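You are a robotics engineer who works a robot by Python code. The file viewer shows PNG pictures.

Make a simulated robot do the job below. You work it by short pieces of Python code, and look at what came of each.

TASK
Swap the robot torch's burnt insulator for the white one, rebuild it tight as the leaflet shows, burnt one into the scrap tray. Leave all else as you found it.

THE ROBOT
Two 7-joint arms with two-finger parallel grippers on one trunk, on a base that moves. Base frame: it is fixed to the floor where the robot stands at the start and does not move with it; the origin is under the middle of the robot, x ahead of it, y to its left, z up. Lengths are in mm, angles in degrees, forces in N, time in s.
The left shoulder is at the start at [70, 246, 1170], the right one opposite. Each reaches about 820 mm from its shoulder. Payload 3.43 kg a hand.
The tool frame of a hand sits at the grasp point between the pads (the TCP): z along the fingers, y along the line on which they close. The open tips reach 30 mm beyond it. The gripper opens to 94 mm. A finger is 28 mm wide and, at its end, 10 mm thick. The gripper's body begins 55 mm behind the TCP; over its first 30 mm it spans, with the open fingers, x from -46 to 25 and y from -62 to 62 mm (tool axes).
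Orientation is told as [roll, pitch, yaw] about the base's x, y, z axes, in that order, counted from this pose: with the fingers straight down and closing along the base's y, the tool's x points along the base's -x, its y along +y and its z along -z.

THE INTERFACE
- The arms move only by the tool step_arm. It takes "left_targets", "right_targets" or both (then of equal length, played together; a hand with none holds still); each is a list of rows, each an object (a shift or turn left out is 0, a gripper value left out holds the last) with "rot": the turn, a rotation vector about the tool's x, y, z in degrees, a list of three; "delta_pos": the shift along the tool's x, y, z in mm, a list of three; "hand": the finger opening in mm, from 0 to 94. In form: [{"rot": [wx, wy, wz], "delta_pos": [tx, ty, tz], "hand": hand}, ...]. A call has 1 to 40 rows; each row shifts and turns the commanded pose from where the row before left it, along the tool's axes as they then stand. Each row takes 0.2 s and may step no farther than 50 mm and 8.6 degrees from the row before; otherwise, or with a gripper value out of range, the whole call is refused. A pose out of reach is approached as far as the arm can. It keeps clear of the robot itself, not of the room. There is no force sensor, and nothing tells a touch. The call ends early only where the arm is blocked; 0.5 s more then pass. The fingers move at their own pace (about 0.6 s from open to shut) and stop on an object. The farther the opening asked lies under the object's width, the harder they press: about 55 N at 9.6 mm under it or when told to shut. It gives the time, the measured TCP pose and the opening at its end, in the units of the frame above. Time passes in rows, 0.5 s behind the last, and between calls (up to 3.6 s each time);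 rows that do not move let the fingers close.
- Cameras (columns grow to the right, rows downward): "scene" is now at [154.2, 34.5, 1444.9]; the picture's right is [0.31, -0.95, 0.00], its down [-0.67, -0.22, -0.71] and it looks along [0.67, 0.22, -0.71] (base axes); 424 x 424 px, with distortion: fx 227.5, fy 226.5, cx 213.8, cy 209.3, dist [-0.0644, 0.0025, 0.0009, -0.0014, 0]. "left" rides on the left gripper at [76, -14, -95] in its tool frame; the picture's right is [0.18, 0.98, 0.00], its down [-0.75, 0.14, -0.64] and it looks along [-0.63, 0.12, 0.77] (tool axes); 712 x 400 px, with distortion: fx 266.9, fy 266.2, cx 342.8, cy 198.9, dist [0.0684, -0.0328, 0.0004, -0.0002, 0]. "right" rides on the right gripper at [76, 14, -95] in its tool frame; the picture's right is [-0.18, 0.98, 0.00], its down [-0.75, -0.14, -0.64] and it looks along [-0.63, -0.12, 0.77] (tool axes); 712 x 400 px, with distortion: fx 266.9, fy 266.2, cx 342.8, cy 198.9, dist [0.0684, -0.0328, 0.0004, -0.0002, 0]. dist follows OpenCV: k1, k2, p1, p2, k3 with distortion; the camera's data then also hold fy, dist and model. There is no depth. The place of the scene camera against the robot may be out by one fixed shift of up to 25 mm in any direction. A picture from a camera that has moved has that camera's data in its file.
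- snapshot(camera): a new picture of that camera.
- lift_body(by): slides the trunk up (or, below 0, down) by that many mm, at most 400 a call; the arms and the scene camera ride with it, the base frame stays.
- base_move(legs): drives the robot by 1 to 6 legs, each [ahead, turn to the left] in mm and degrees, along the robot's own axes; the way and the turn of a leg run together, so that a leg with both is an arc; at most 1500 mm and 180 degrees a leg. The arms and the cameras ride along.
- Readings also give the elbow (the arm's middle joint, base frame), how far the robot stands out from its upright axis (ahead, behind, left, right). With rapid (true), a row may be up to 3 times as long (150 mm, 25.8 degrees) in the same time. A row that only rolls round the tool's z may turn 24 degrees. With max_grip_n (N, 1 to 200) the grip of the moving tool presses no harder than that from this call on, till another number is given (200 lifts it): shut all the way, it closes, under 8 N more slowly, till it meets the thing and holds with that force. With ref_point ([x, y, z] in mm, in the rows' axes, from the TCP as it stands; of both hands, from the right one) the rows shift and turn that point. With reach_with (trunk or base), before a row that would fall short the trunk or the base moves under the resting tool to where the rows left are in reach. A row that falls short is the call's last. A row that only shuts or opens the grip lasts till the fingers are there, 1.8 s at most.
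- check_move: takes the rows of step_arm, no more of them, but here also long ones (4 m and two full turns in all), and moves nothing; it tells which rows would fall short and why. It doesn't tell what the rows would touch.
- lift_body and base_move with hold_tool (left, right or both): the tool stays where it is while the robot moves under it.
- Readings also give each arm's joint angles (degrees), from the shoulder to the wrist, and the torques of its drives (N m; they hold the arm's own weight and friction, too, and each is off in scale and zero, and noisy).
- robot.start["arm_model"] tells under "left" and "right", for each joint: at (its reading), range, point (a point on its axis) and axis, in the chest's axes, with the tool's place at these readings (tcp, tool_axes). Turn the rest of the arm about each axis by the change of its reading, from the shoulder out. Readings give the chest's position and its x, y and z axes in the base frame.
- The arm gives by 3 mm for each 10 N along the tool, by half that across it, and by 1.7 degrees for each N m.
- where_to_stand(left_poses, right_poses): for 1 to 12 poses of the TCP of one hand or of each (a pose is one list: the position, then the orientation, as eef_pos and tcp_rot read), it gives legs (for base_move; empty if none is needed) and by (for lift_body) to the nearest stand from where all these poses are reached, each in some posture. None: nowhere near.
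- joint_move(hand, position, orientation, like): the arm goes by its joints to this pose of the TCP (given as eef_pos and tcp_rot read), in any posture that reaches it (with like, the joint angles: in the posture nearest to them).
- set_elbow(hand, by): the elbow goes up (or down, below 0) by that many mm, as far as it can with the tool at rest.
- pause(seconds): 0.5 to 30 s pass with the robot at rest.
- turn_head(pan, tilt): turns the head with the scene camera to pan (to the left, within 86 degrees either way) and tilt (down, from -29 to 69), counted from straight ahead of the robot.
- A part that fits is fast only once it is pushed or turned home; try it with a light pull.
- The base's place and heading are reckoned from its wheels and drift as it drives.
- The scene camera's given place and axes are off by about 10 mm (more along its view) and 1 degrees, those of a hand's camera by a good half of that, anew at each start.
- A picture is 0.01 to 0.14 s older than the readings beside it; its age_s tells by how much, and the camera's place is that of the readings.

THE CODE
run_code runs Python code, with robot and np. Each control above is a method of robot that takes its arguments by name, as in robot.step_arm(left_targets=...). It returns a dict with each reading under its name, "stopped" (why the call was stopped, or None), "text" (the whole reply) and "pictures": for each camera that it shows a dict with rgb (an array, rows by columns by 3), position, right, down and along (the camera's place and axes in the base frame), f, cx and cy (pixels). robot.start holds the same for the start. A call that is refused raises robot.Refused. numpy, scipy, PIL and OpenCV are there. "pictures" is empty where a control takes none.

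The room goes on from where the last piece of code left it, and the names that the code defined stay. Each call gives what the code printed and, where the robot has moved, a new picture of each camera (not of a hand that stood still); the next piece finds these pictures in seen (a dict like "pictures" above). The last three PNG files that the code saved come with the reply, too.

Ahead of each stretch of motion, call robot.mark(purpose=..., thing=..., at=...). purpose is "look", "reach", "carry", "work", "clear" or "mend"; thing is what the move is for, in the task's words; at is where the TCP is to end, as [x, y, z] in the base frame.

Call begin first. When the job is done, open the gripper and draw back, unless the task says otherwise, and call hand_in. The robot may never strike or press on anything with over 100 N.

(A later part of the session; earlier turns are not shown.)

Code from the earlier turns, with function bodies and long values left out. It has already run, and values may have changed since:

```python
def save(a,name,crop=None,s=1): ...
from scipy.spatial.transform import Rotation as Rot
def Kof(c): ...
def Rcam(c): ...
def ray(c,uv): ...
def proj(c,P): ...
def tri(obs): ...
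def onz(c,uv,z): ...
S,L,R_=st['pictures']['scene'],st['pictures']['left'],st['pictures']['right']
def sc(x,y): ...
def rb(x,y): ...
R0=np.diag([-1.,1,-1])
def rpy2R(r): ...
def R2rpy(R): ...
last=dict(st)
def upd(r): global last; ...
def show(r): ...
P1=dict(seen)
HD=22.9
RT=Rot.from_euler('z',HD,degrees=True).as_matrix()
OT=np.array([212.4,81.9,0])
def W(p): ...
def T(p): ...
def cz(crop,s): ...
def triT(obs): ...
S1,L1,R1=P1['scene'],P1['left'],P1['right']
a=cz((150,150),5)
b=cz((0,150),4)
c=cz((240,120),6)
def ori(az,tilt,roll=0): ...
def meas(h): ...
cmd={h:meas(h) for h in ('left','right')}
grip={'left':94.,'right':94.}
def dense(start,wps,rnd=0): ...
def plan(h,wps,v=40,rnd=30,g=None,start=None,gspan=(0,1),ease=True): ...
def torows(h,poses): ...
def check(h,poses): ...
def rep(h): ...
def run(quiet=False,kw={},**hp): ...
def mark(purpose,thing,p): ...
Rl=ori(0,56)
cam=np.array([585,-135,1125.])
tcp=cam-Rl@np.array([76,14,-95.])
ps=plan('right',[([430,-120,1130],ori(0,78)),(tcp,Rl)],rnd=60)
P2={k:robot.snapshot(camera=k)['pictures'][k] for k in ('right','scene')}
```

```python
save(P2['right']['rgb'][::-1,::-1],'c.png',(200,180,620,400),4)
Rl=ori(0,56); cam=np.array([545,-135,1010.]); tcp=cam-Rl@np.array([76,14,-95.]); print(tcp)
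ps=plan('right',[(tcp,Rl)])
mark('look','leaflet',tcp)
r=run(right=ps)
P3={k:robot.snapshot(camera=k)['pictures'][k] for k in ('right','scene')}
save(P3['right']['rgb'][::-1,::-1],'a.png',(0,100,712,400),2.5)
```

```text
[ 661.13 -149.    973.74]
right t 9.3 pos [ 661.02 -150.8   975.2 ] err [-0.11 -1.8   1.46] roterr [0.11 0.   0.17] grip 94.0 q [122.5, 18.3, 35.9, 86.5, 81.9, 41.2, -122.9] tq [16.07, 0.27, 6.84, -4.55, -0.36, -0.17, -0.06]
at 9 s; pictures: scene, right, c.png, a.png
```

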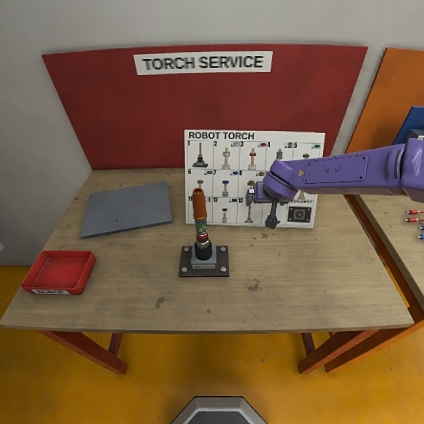

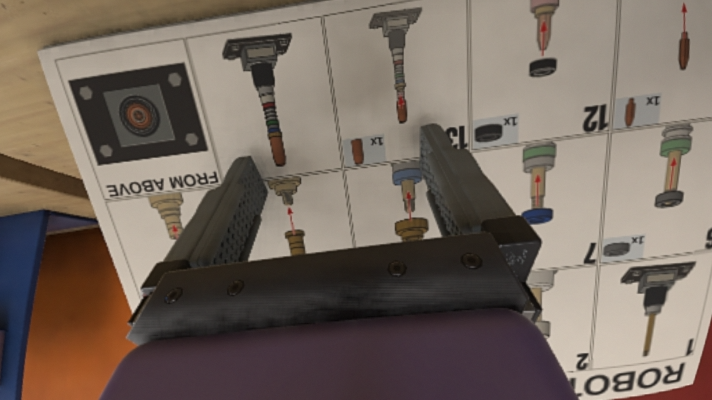

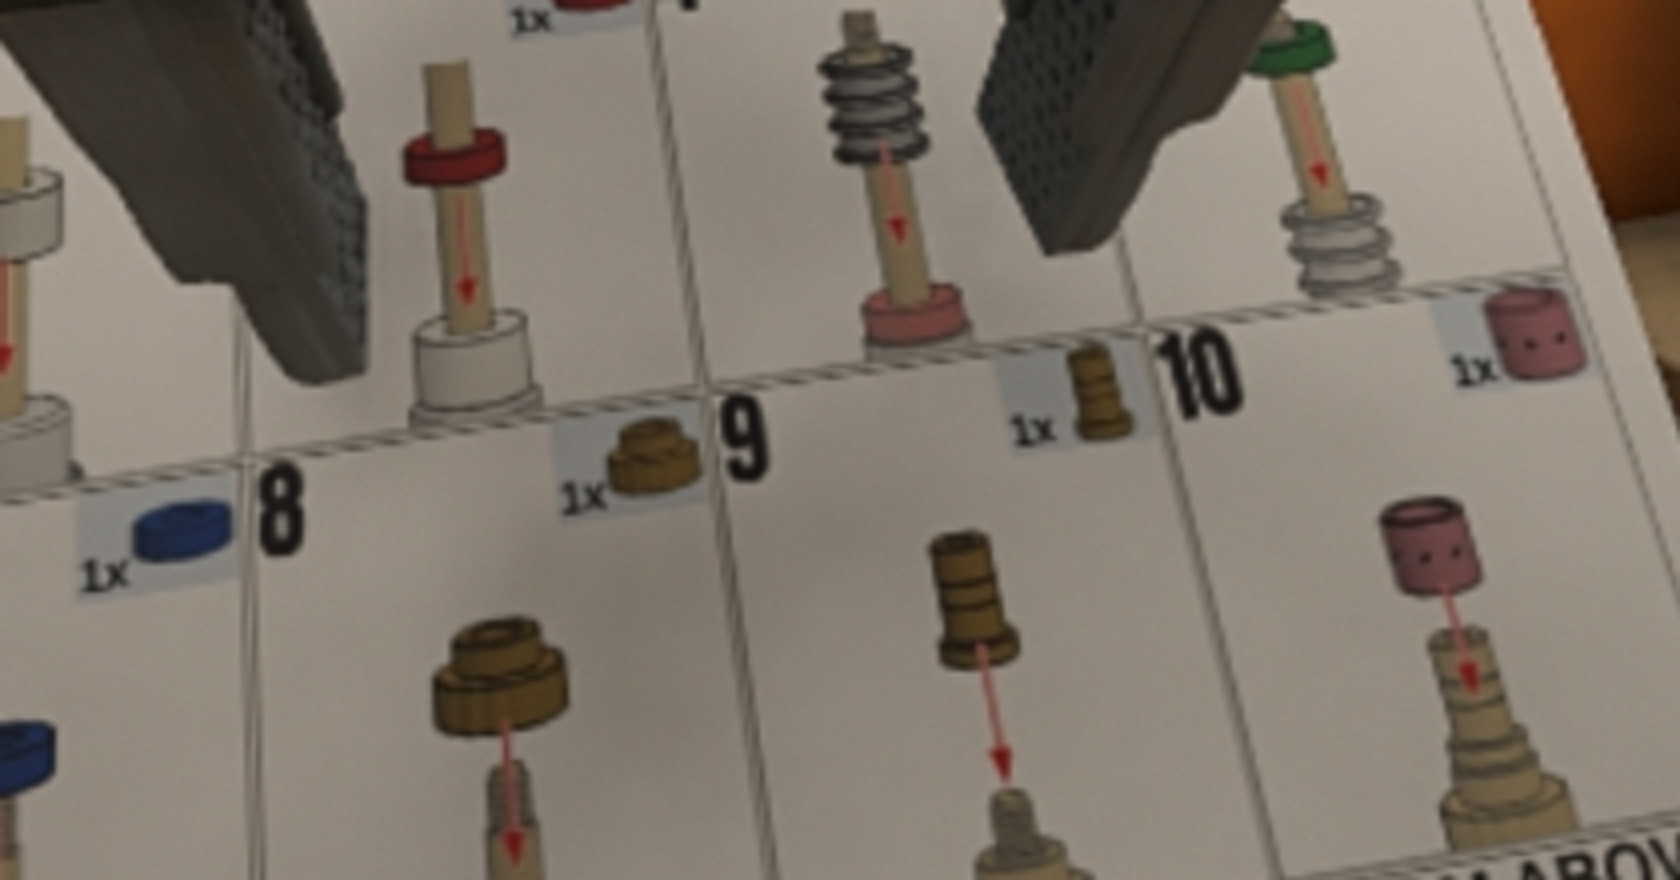

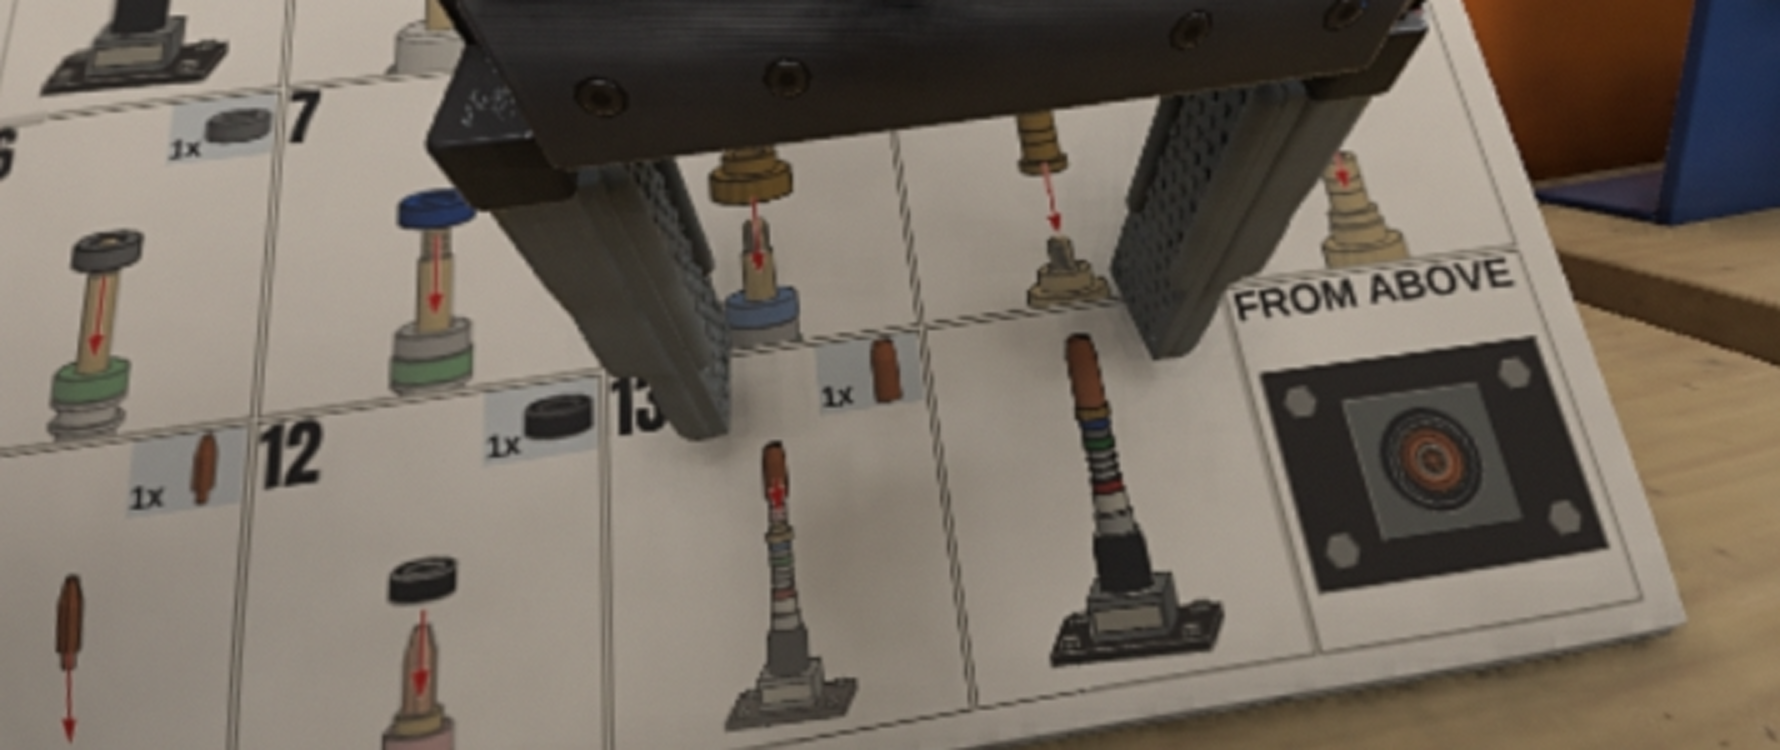

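```python
save(P3['scene']['rgb'],'a.png',(0,140,220,340),6)
save(P3['scene']['rgb'],'b.png',(204,90,424,340),5)
save(P3['right']['rgb'][::-1,::-1],'c.png',(0,150,480,400),3.5)
```

```text
at 9 s; pictures: a.png, b.png, c.png
```

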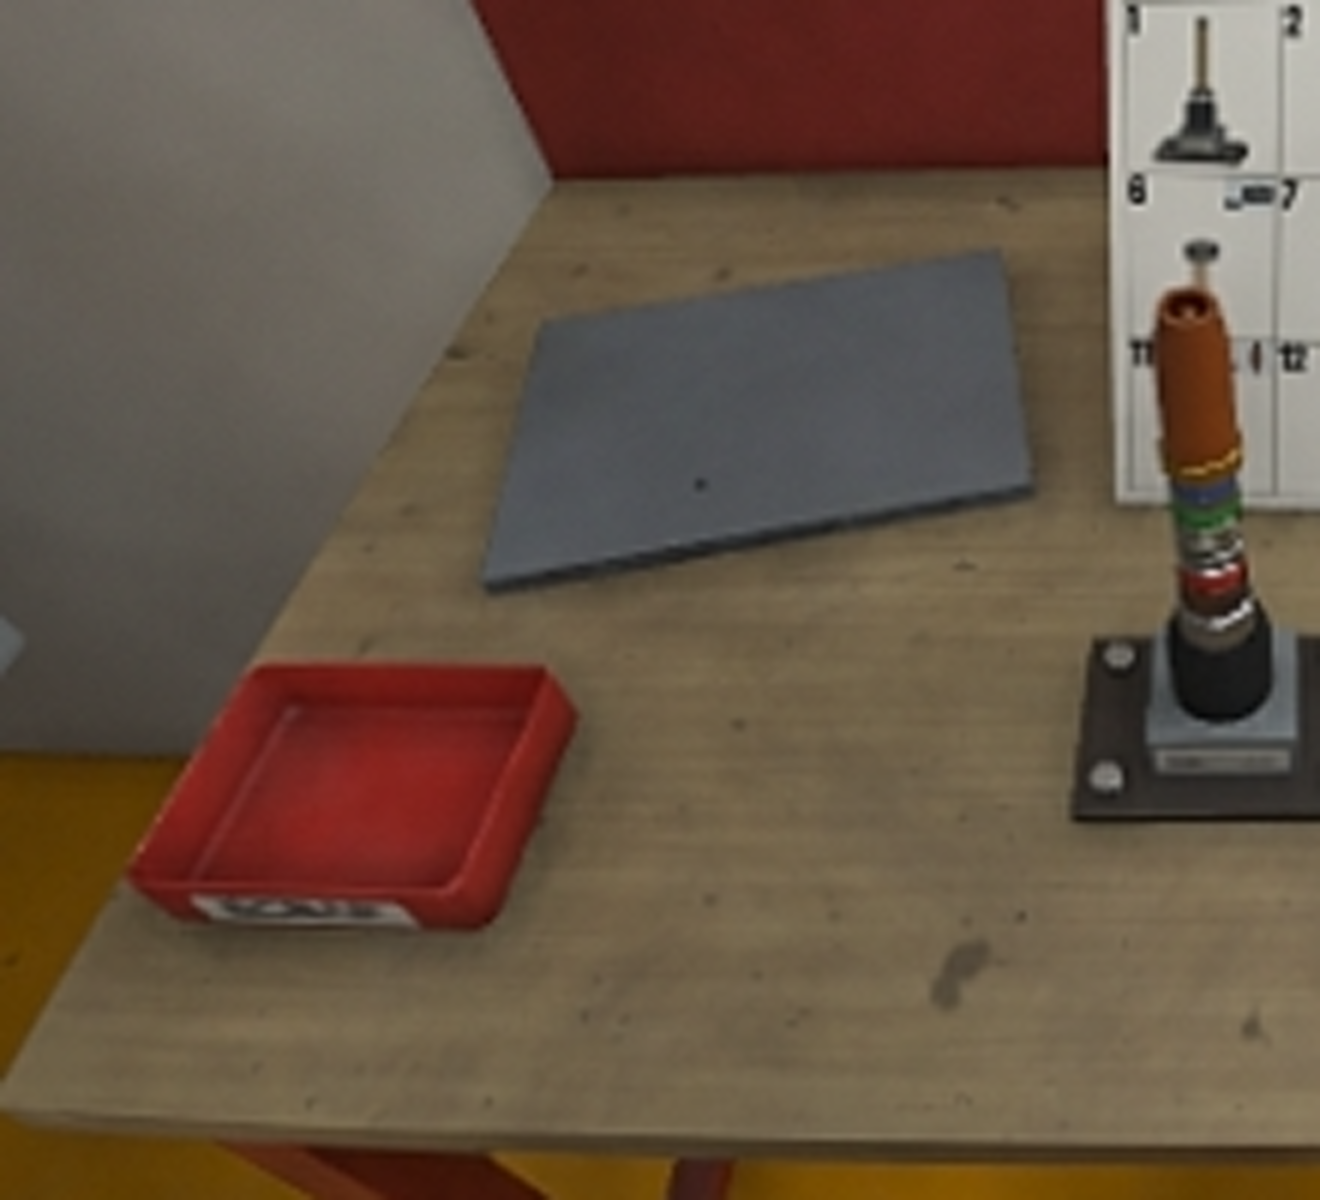

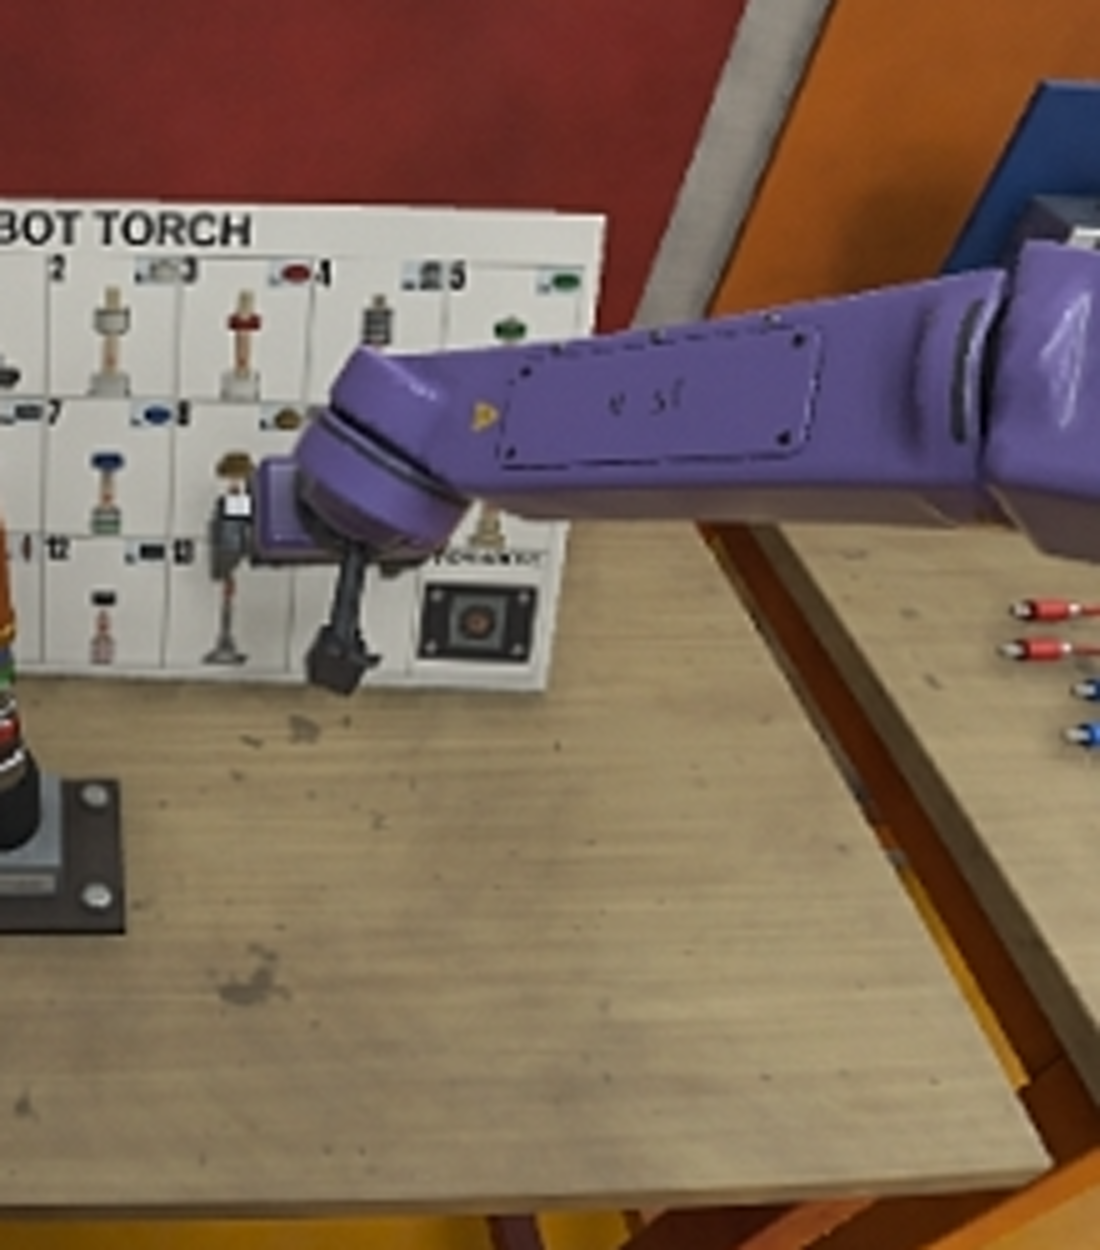

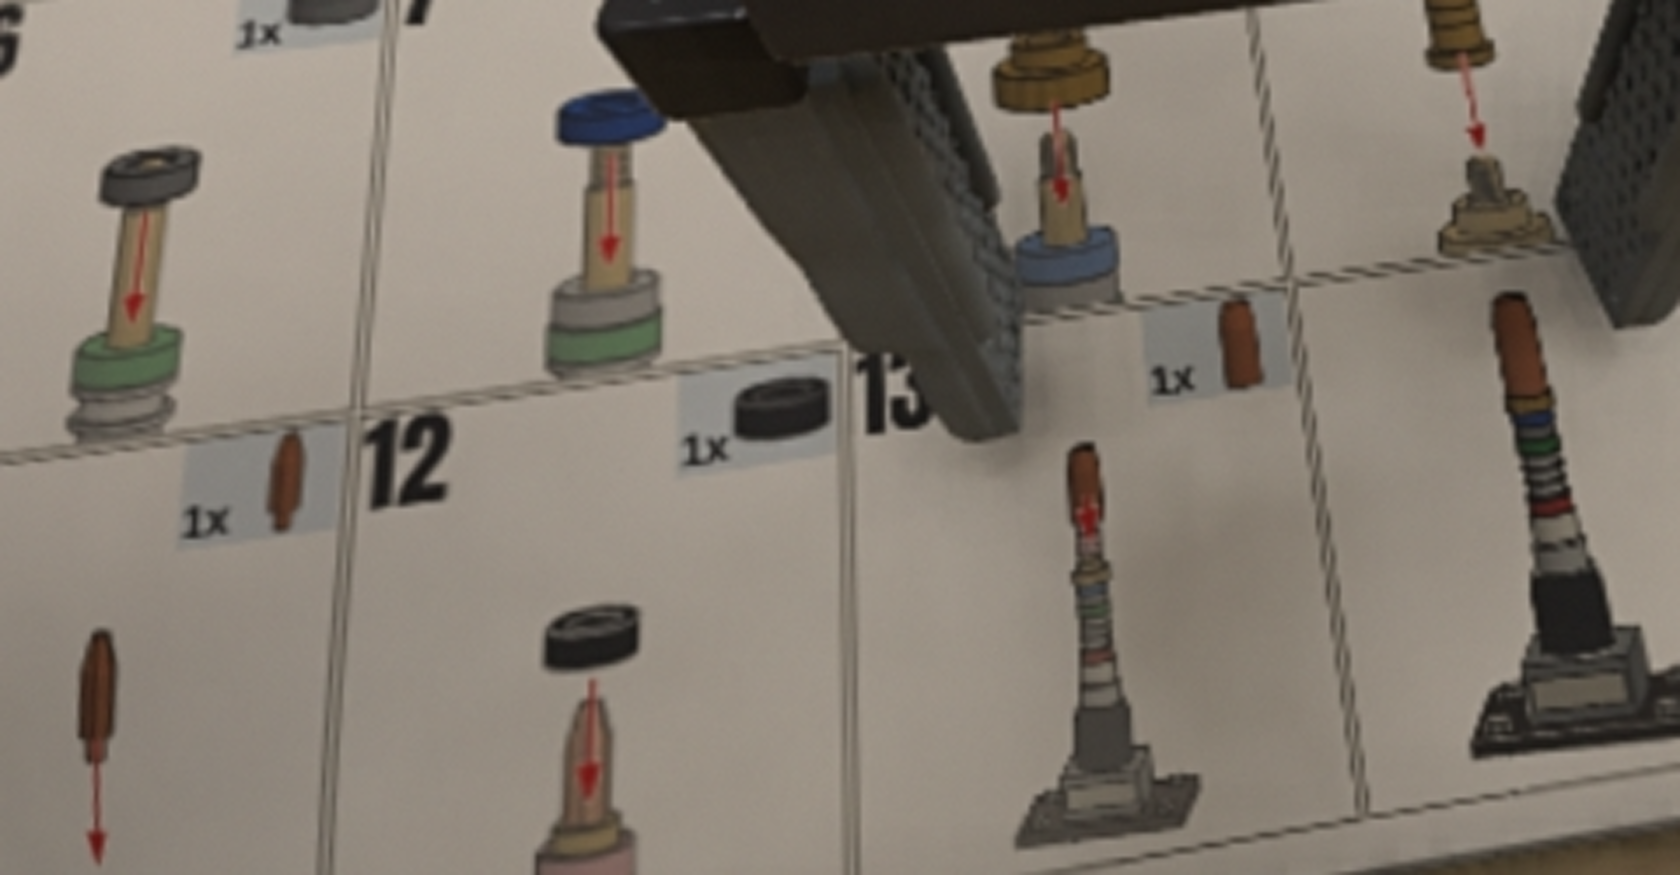

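```python
mark('look','white insulator',cmd['right'][0])
r=upd(robot.turn_head(pan=-70,tilt=30))
Ph1=robot.snapshot(camera='scene')['pictures']['scene']
save(Ph1['rgb'],'a.png',None,3)
```

```text
at 11 s; pictures: scene, a.png
```

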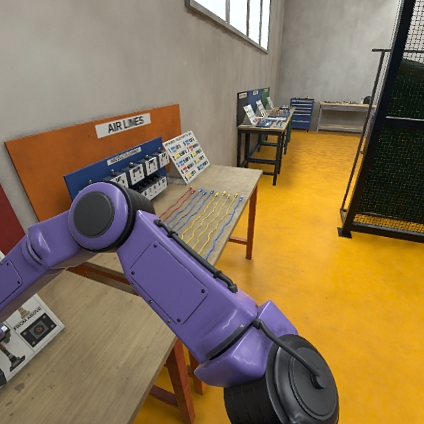

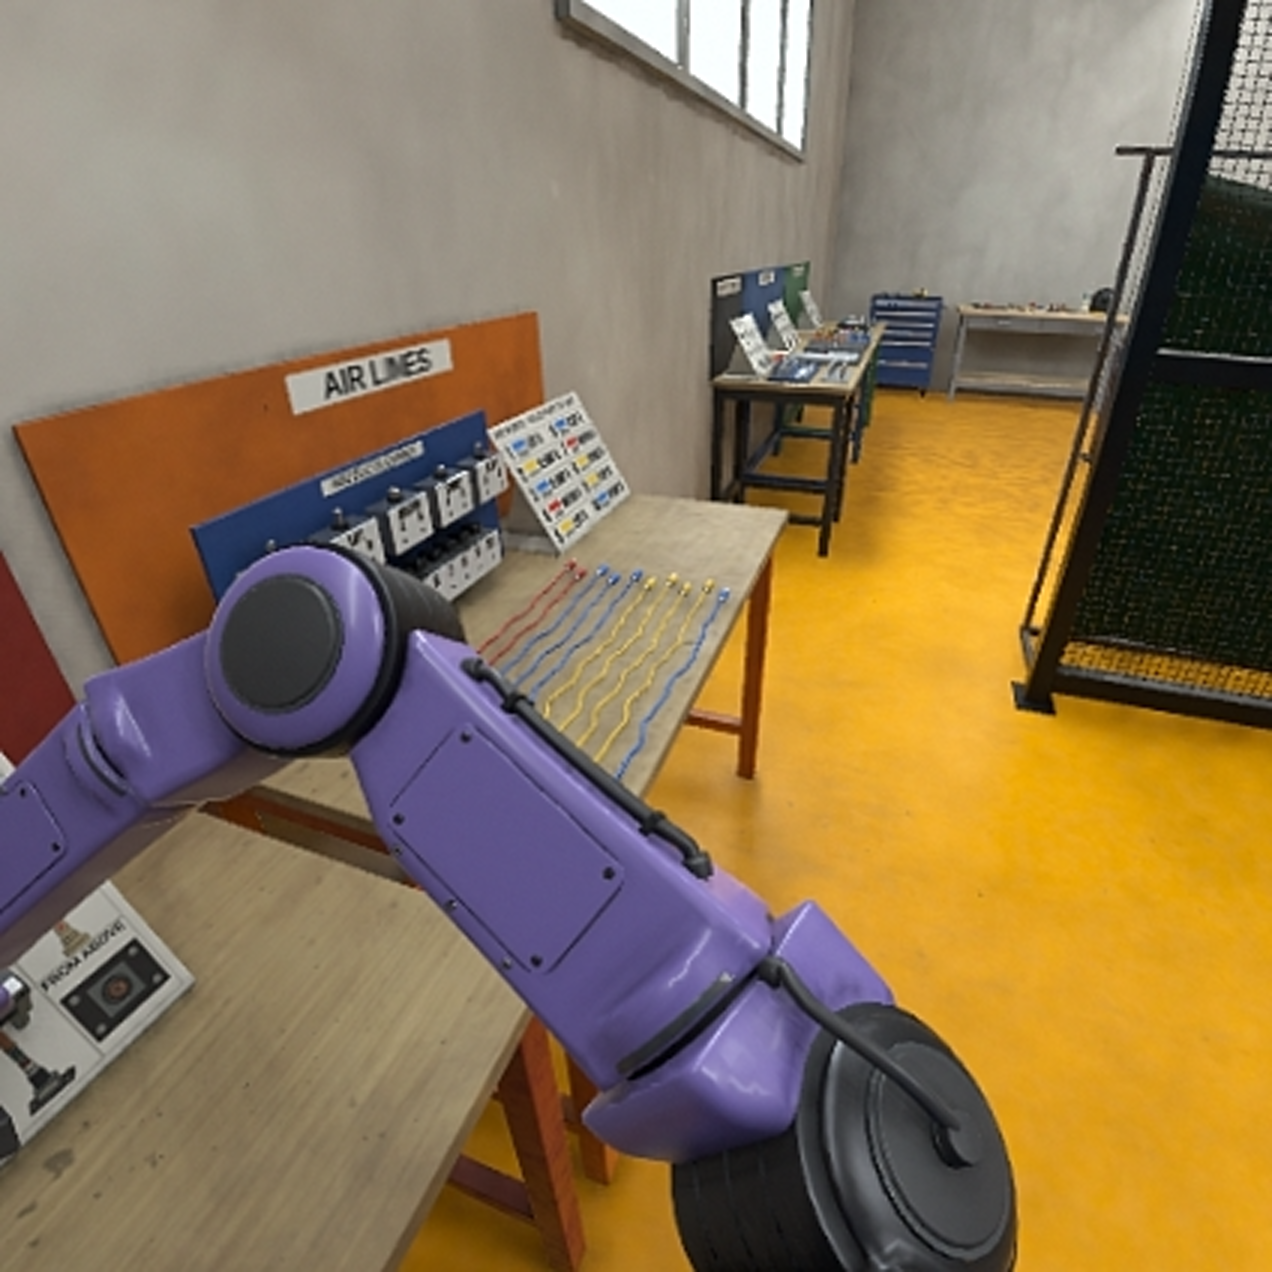

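```python
Lq=robot.snapshot(camera='left')['pictures']['left']
im=np.mean([robot.snapshot(camera='left')['pictures']['left']['rgb'].astype(float) for _ in range(4)],0)
im=(255*(im/255)**0.6).astype(np.uint8)
save(im,'b.png',(30,180,330,310),5)
r=upd(robot.turn_head(pan=70,tilt=35))
Ph2=robot.snapshot(camera='scene')['pictures']['scene']
save(Ph2['rgb'],'a.png',None,3)
```

```text
at 14 s; pictures: scene, b.png, a.png
```

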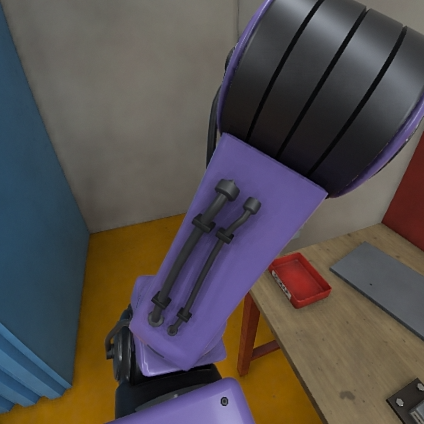

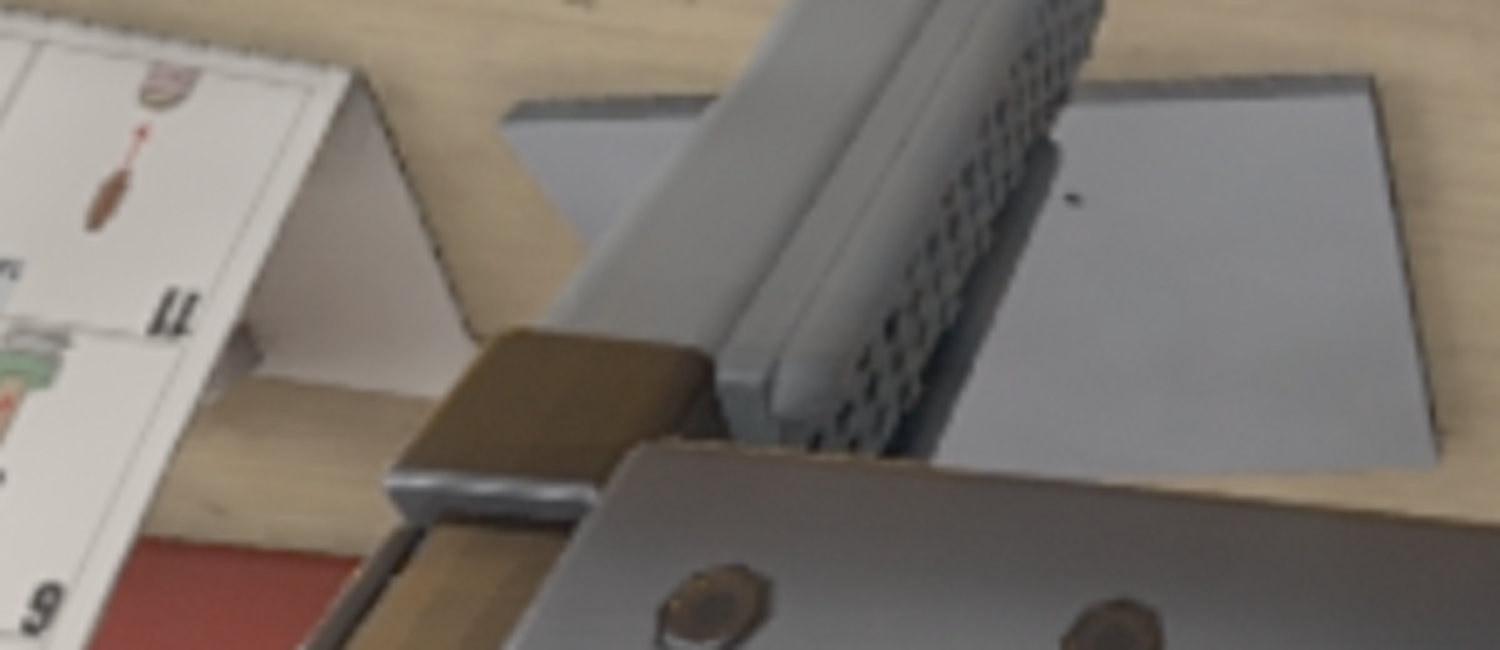

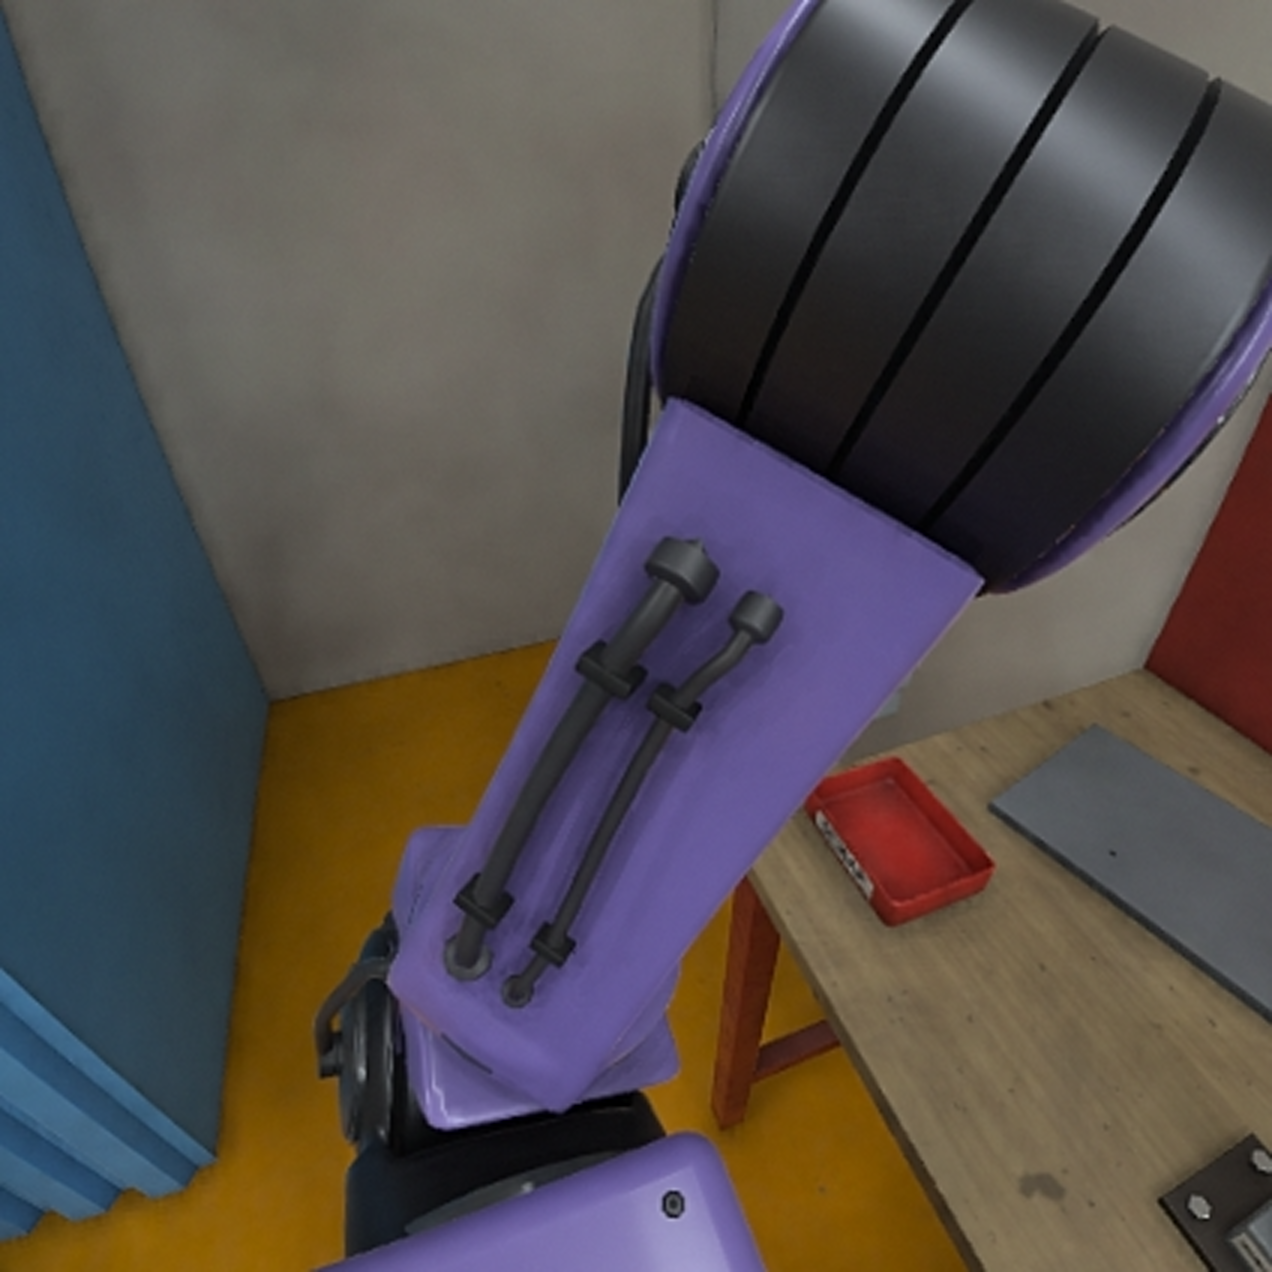

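```python
print('hole',triT([(P3['scene'],(700.5/6-.5,140+484.5/6-.5)),(L1,cz((30,180),5)(1073,198))]))
CAM={'left':(np.array([76,-14,-95.]),np.array([[0.18,0.98,0],[-.75,.14,-.64],[-.63,.12,.77]]).T),'right':(np.array([76,14,-95.]),np.array([[-0.18,0.98,0],[-.75,-.14,-.64],[-.63,-.12,.77]]).T)}
def vcam(h,p,R):
    c=dict(L1); Rc=RT@R@CAM[h][1]; c.update(position=W(p+R@CAM[h][0]),right=Rc[:,0],down=Rc[:,1],along=Rc[:,2]); return c
pts=[W(x) for x in [(760,50,860),(760,-300,860),(900,80,860),(900,-300,860),(990,0,860),(990,-330,860)]]
for az,tilt,roll,camp in [(-30,45,0,(690,300,950)),(-35,35,0,(690,280,940)),(-25,20,90,(760,300,980)),(-25,20,-90,(760,300,980)),(-40,45,0,(690,260,940))]:
    R=ori(az,tilt,roll); p=np.array(camp)-R@CAM['left'][0]
    print(az,tilt,roll,p,'wrist',np.linalg.norm(p-190*R[:,2]-[70,246,1170]), 'xaxis',R[:,0]); print(proj(vcam('left',p,R),pts).round().tolist())
```

```text
hole (array([682.63, 337.15, 869.62]), [0.7, 0.7])
-30 45 0 [801.72 251.67 936.56] wrist 627.5330375100189 xaxis [-0.61  0.35 -0.71]
[[38.0, 40.0], [-64.0, 97.0], [240.0, 126.0], [54.0, 130.0], [243.0, 151.0], [109.0, 148.0]]
-35 35 0 [797.48 221.83 947.77] wrist 614.0485249631137 xaxis [-0.47  0.33 -0.82]
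[[86.0, 3.0], [-23.0, 58.0], [283.0, 89.0], [106.0, 92.0], [283.0, 113.0], [156.0, 108.0]]
-25 20 90 [813.13 191.37 960.66] wrist 599.3305113401375 xaxis [ 0.42  0.91 -0.  ]
[[212.0, 277.0], [283.0, 309.0], [282.0, 142.0], [312.0, 247.0], [322.0, 132.0], [328.0, 219.0]]
-25 20 -90 [868.69 333.18 934.35] wrist 679.1033745983278 xaxis [-0.42 -0.91 -0.  ]
[[525111.0, -1124528.0], [4235.0, -18142.0], [368.0, 93.0], [2789299837403403.0, -2.4602043299941316e+16], [370.0, -128.0], [-36530.0, 675963.0]]
-40 45 0 [791.63 193.   926.56] wrist 629.1351198961638 xaxis [-0.54  0.45 -0.71]
[[149.0, 77.0], [32.0, 125.0], [316.0, 144.0], [150.0, 155.0], [312.0, 166.0], [192.0, 167.0]]
at 14 s; pictures: none, as the robot has not moved
```

```python
R=ori(-40,40); p=np.array([678,295,965.])-R@CAM['left'][0]; print(p)
ps=plan('left',[(p,R)])
ck=check('left',ps)
mark('look','white insulator',p)
upd(robot.turn_head(pan=0,tilt=45))
if 'every row' in ck['text']:
    r=run(left=ps)
```

```text
[780.17 227.54 962.15]
every row is in reach
left t 19.3 pos [780.5  226.87 962.7 ] err [ 0.33 -0.67  0.55] roterr [0.08 0.1  0.06] grip 93.9 q [102.1, 8.0, 1.9, 37.2, 65.6, -47.7, -70.5] tq [17.1, -0.42, 1.63, -7.91, 0.36, 0.09, -0.09]
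at 19 s; pictures: scene, left
```

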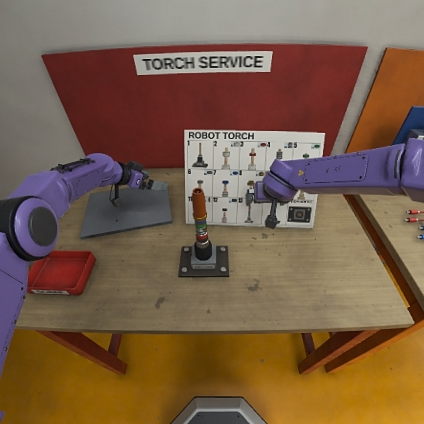

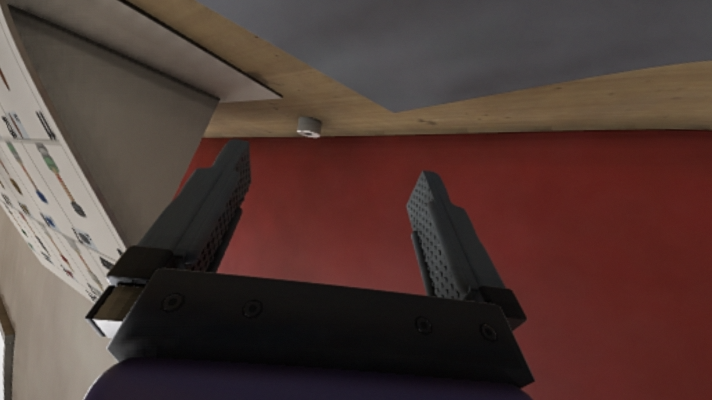

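```python
L4=seen['left']
save(L4['rgb'][::-1,::-1],'a.png',(712-420,400-180,712-180,400-60),6)
def avg(cam,n=3):
    ps=[robot.snapshot(camera=cam)['pictures'][cam] for _ in range(n)]
    c=dict(ps[-1]); c['rgb']=np.mean([p['rgb'].astype(float) for p in ps],0).round().astype(np.uint8); return c
for z in (850,855,860):
    print(z,'ins top',T(onz(L4,(308.5,134),z+16)),'foot corner',T(onz(L4,(282,97),z+3)),'mat corner',T(onz(L4,(394,112),z+12)),'back',T(onz(L4,(330,137),z)),T(onz(L4,(600,130),z)))
print(triT([(L4,(394,112)),(P3['scene'],(1000.5/6-.5,140+250/6-.5))]))
```

```text
850 ins top [997.52   2.49 866.  ] foot corner [895.52  46.61 853.  ] mat corner [942.48 170.55 862.  ] back [1070.01  -10.24  850.  ] [1070.25  352.15  850.  ]
855 ins top [981.53  17.14 871.  ] foot corner [885.89  57.61 858.  ] mat corner [929.75 176.53 867.  ] back [1053.1     2.93  855.  ] [1053.33  349.66  855.  ]
860 ins top [965.53  31.79 876.  ] foot corner [876.27  68.61 863.  ] mat corner [917.03 182.5  872.  ] back [1036.18   16.1   860.  ] [1036.4   347.17  860.  ]
(array([889.56, 193.78, 880.31]), [2.6, 2.6])
at 19 s; pictures: a.png
```

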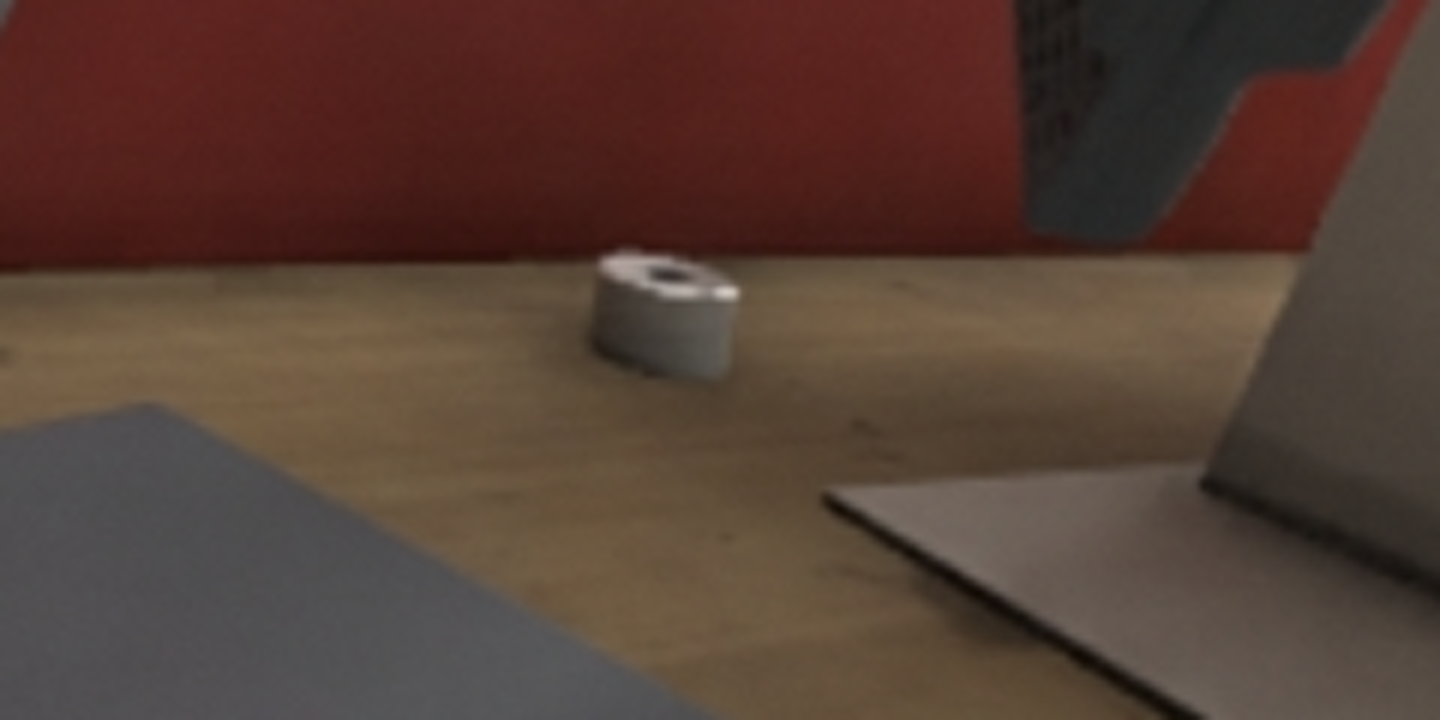

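```python
def pose6(p,R): return [float(x) for x in W(p)]+[float(x) for x in R2rpy(RT@R)]
for pi,az,tilt in [((925,72,885),-45,40),((925,72,885),-40,35),((965,60,885),-45,45),((1000,200,890),0,60)]:
    r=robot.where_to_stand(left_poses=[pose6(pi,ori(az,tilt))]); print(r['text'])
r=robot.where_to_stand(left_poses=[pose6((925,72,885),ori(-45,40)),pose6((523,32,1100),ori(0,90)),pose6((523,32,940),ori(-45,45))],right_poses=[pose6((523,32,1100),ori(0,90))]); print(r['text'])
print(last['stands out'],last['trunk travel left (down, up)'],last['chest position'])
```

```text
legs: [[300.0, 0.0]]
by: 0.0
legs: [[300.0, 0.0]]
by: 0.0
legs: [[0.0, -14.0], [309.2, 0.0], [0.0, 14.0]]
by: -100.0
legs: [[300.0, 0.0], [0.0, -15.0]]
by: 0.0
legs: [[0.0, 33.7], [270.4, 0.0], [0.0, -48.7]]
by: -100.0
[843.0, 272.0, 381.0, 396.0] [-750.0, 90.0] [213.0, 82.0, 1167.7]
at 19 s; pictures: scene
```

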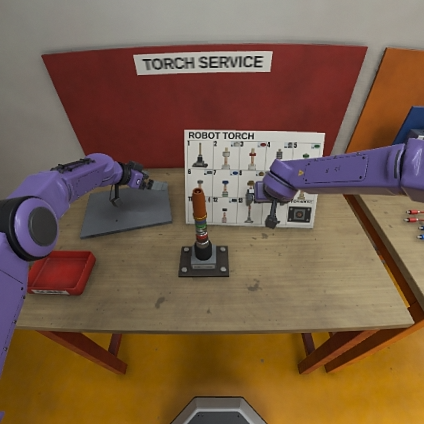

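```python
mark('look','room between robot and bench',cmd['left'][0])
upd(robot.turn_head(pan=0,tilt=69))
Ph3=avg('scene'); save(Ph3['rgb'],'a.png',None,3); print(T(Ph3['position']))
```

```text
[ 120.23    0.13 1406.2 ]
at 21 s; pictures: scene, a.png
```

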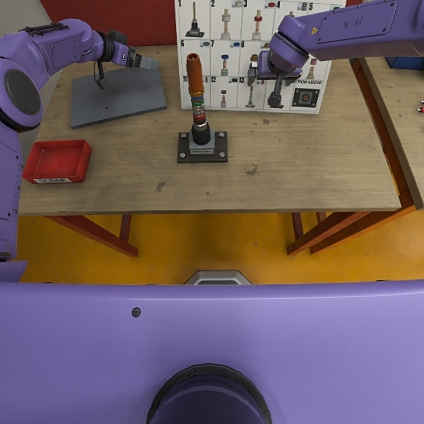

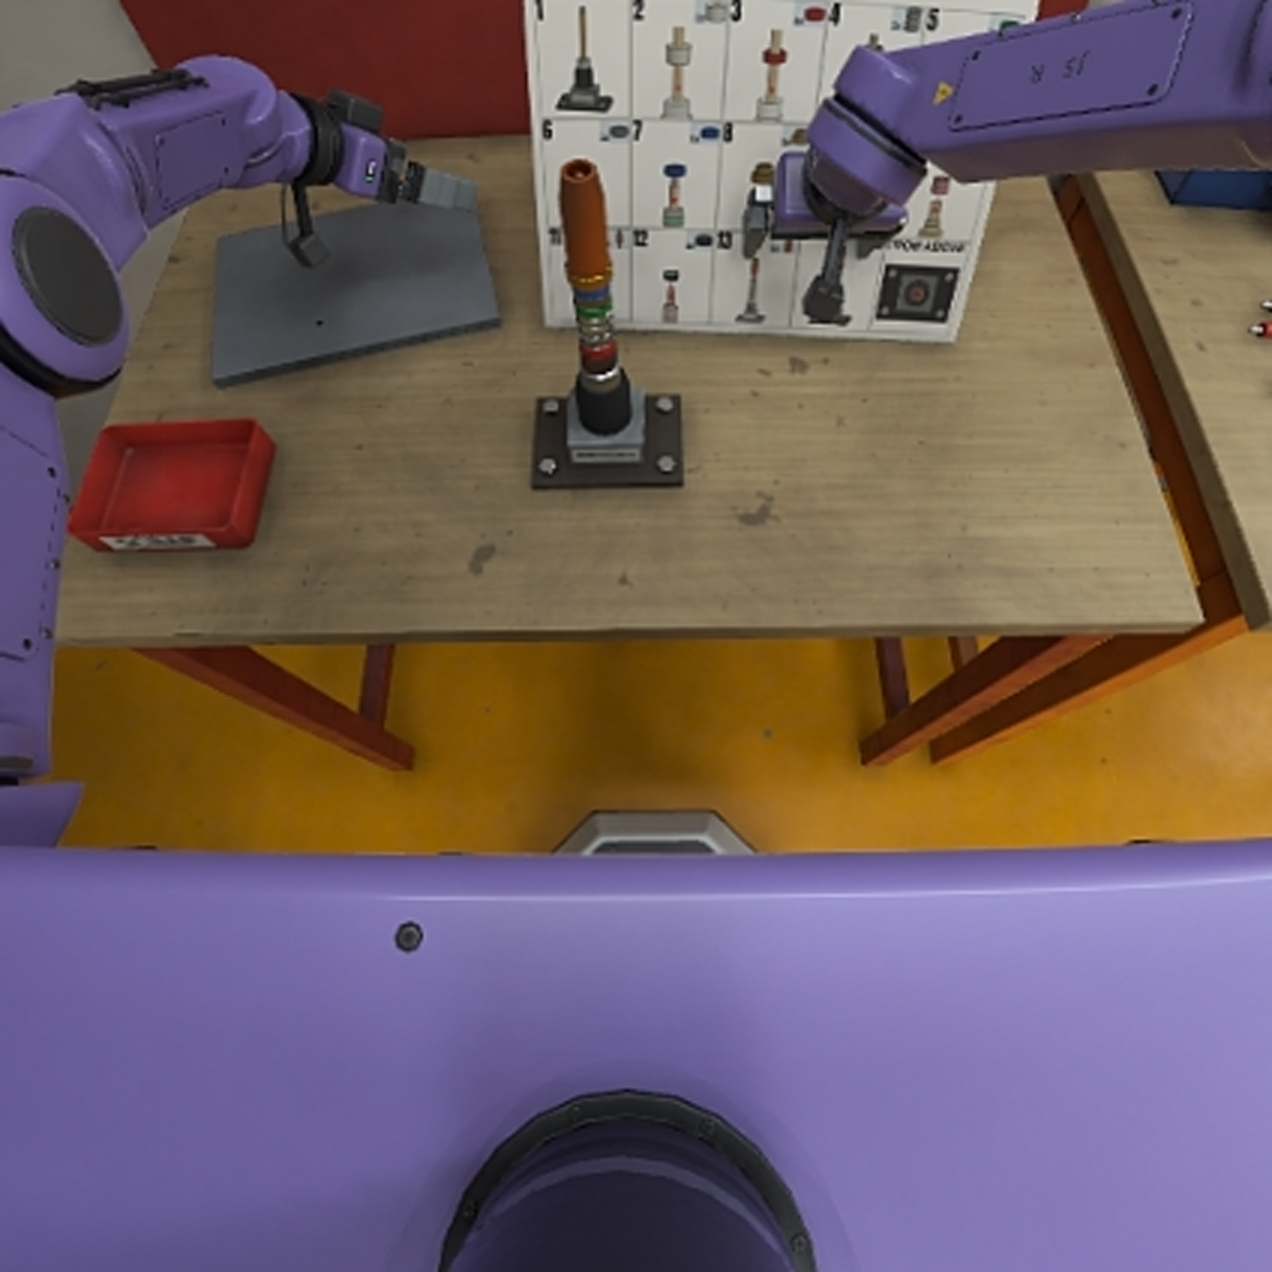

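```python
L4=avg('left',4)
def gam(a,g=0.6): return (255*(a/255.)**g).astype(np.uint8)
save(gam(L4['rgb']),'a.png',(120,125,300,285),6)
save(gam(L4['rgb']),'b.png',(380,155,540,315),6)
save(gam(Ph3['rgb']),'c.png',(80,20,180,100),10)
p,R=meas('left')
print('cam in tool',(T(L4['position'])-p)@R, (R.T@RT.T@Rcam(L4)).T.round(4))
```

```text
cam in tool [ 75.99 -13.93 -94.74] [[ 0.18  0.98 -0.  ]
 [-0.75  0.14 -0.64]
 [-0.63  0.12  0.77]]
at 21 s; pictures: a.png, b.png, c.png
```

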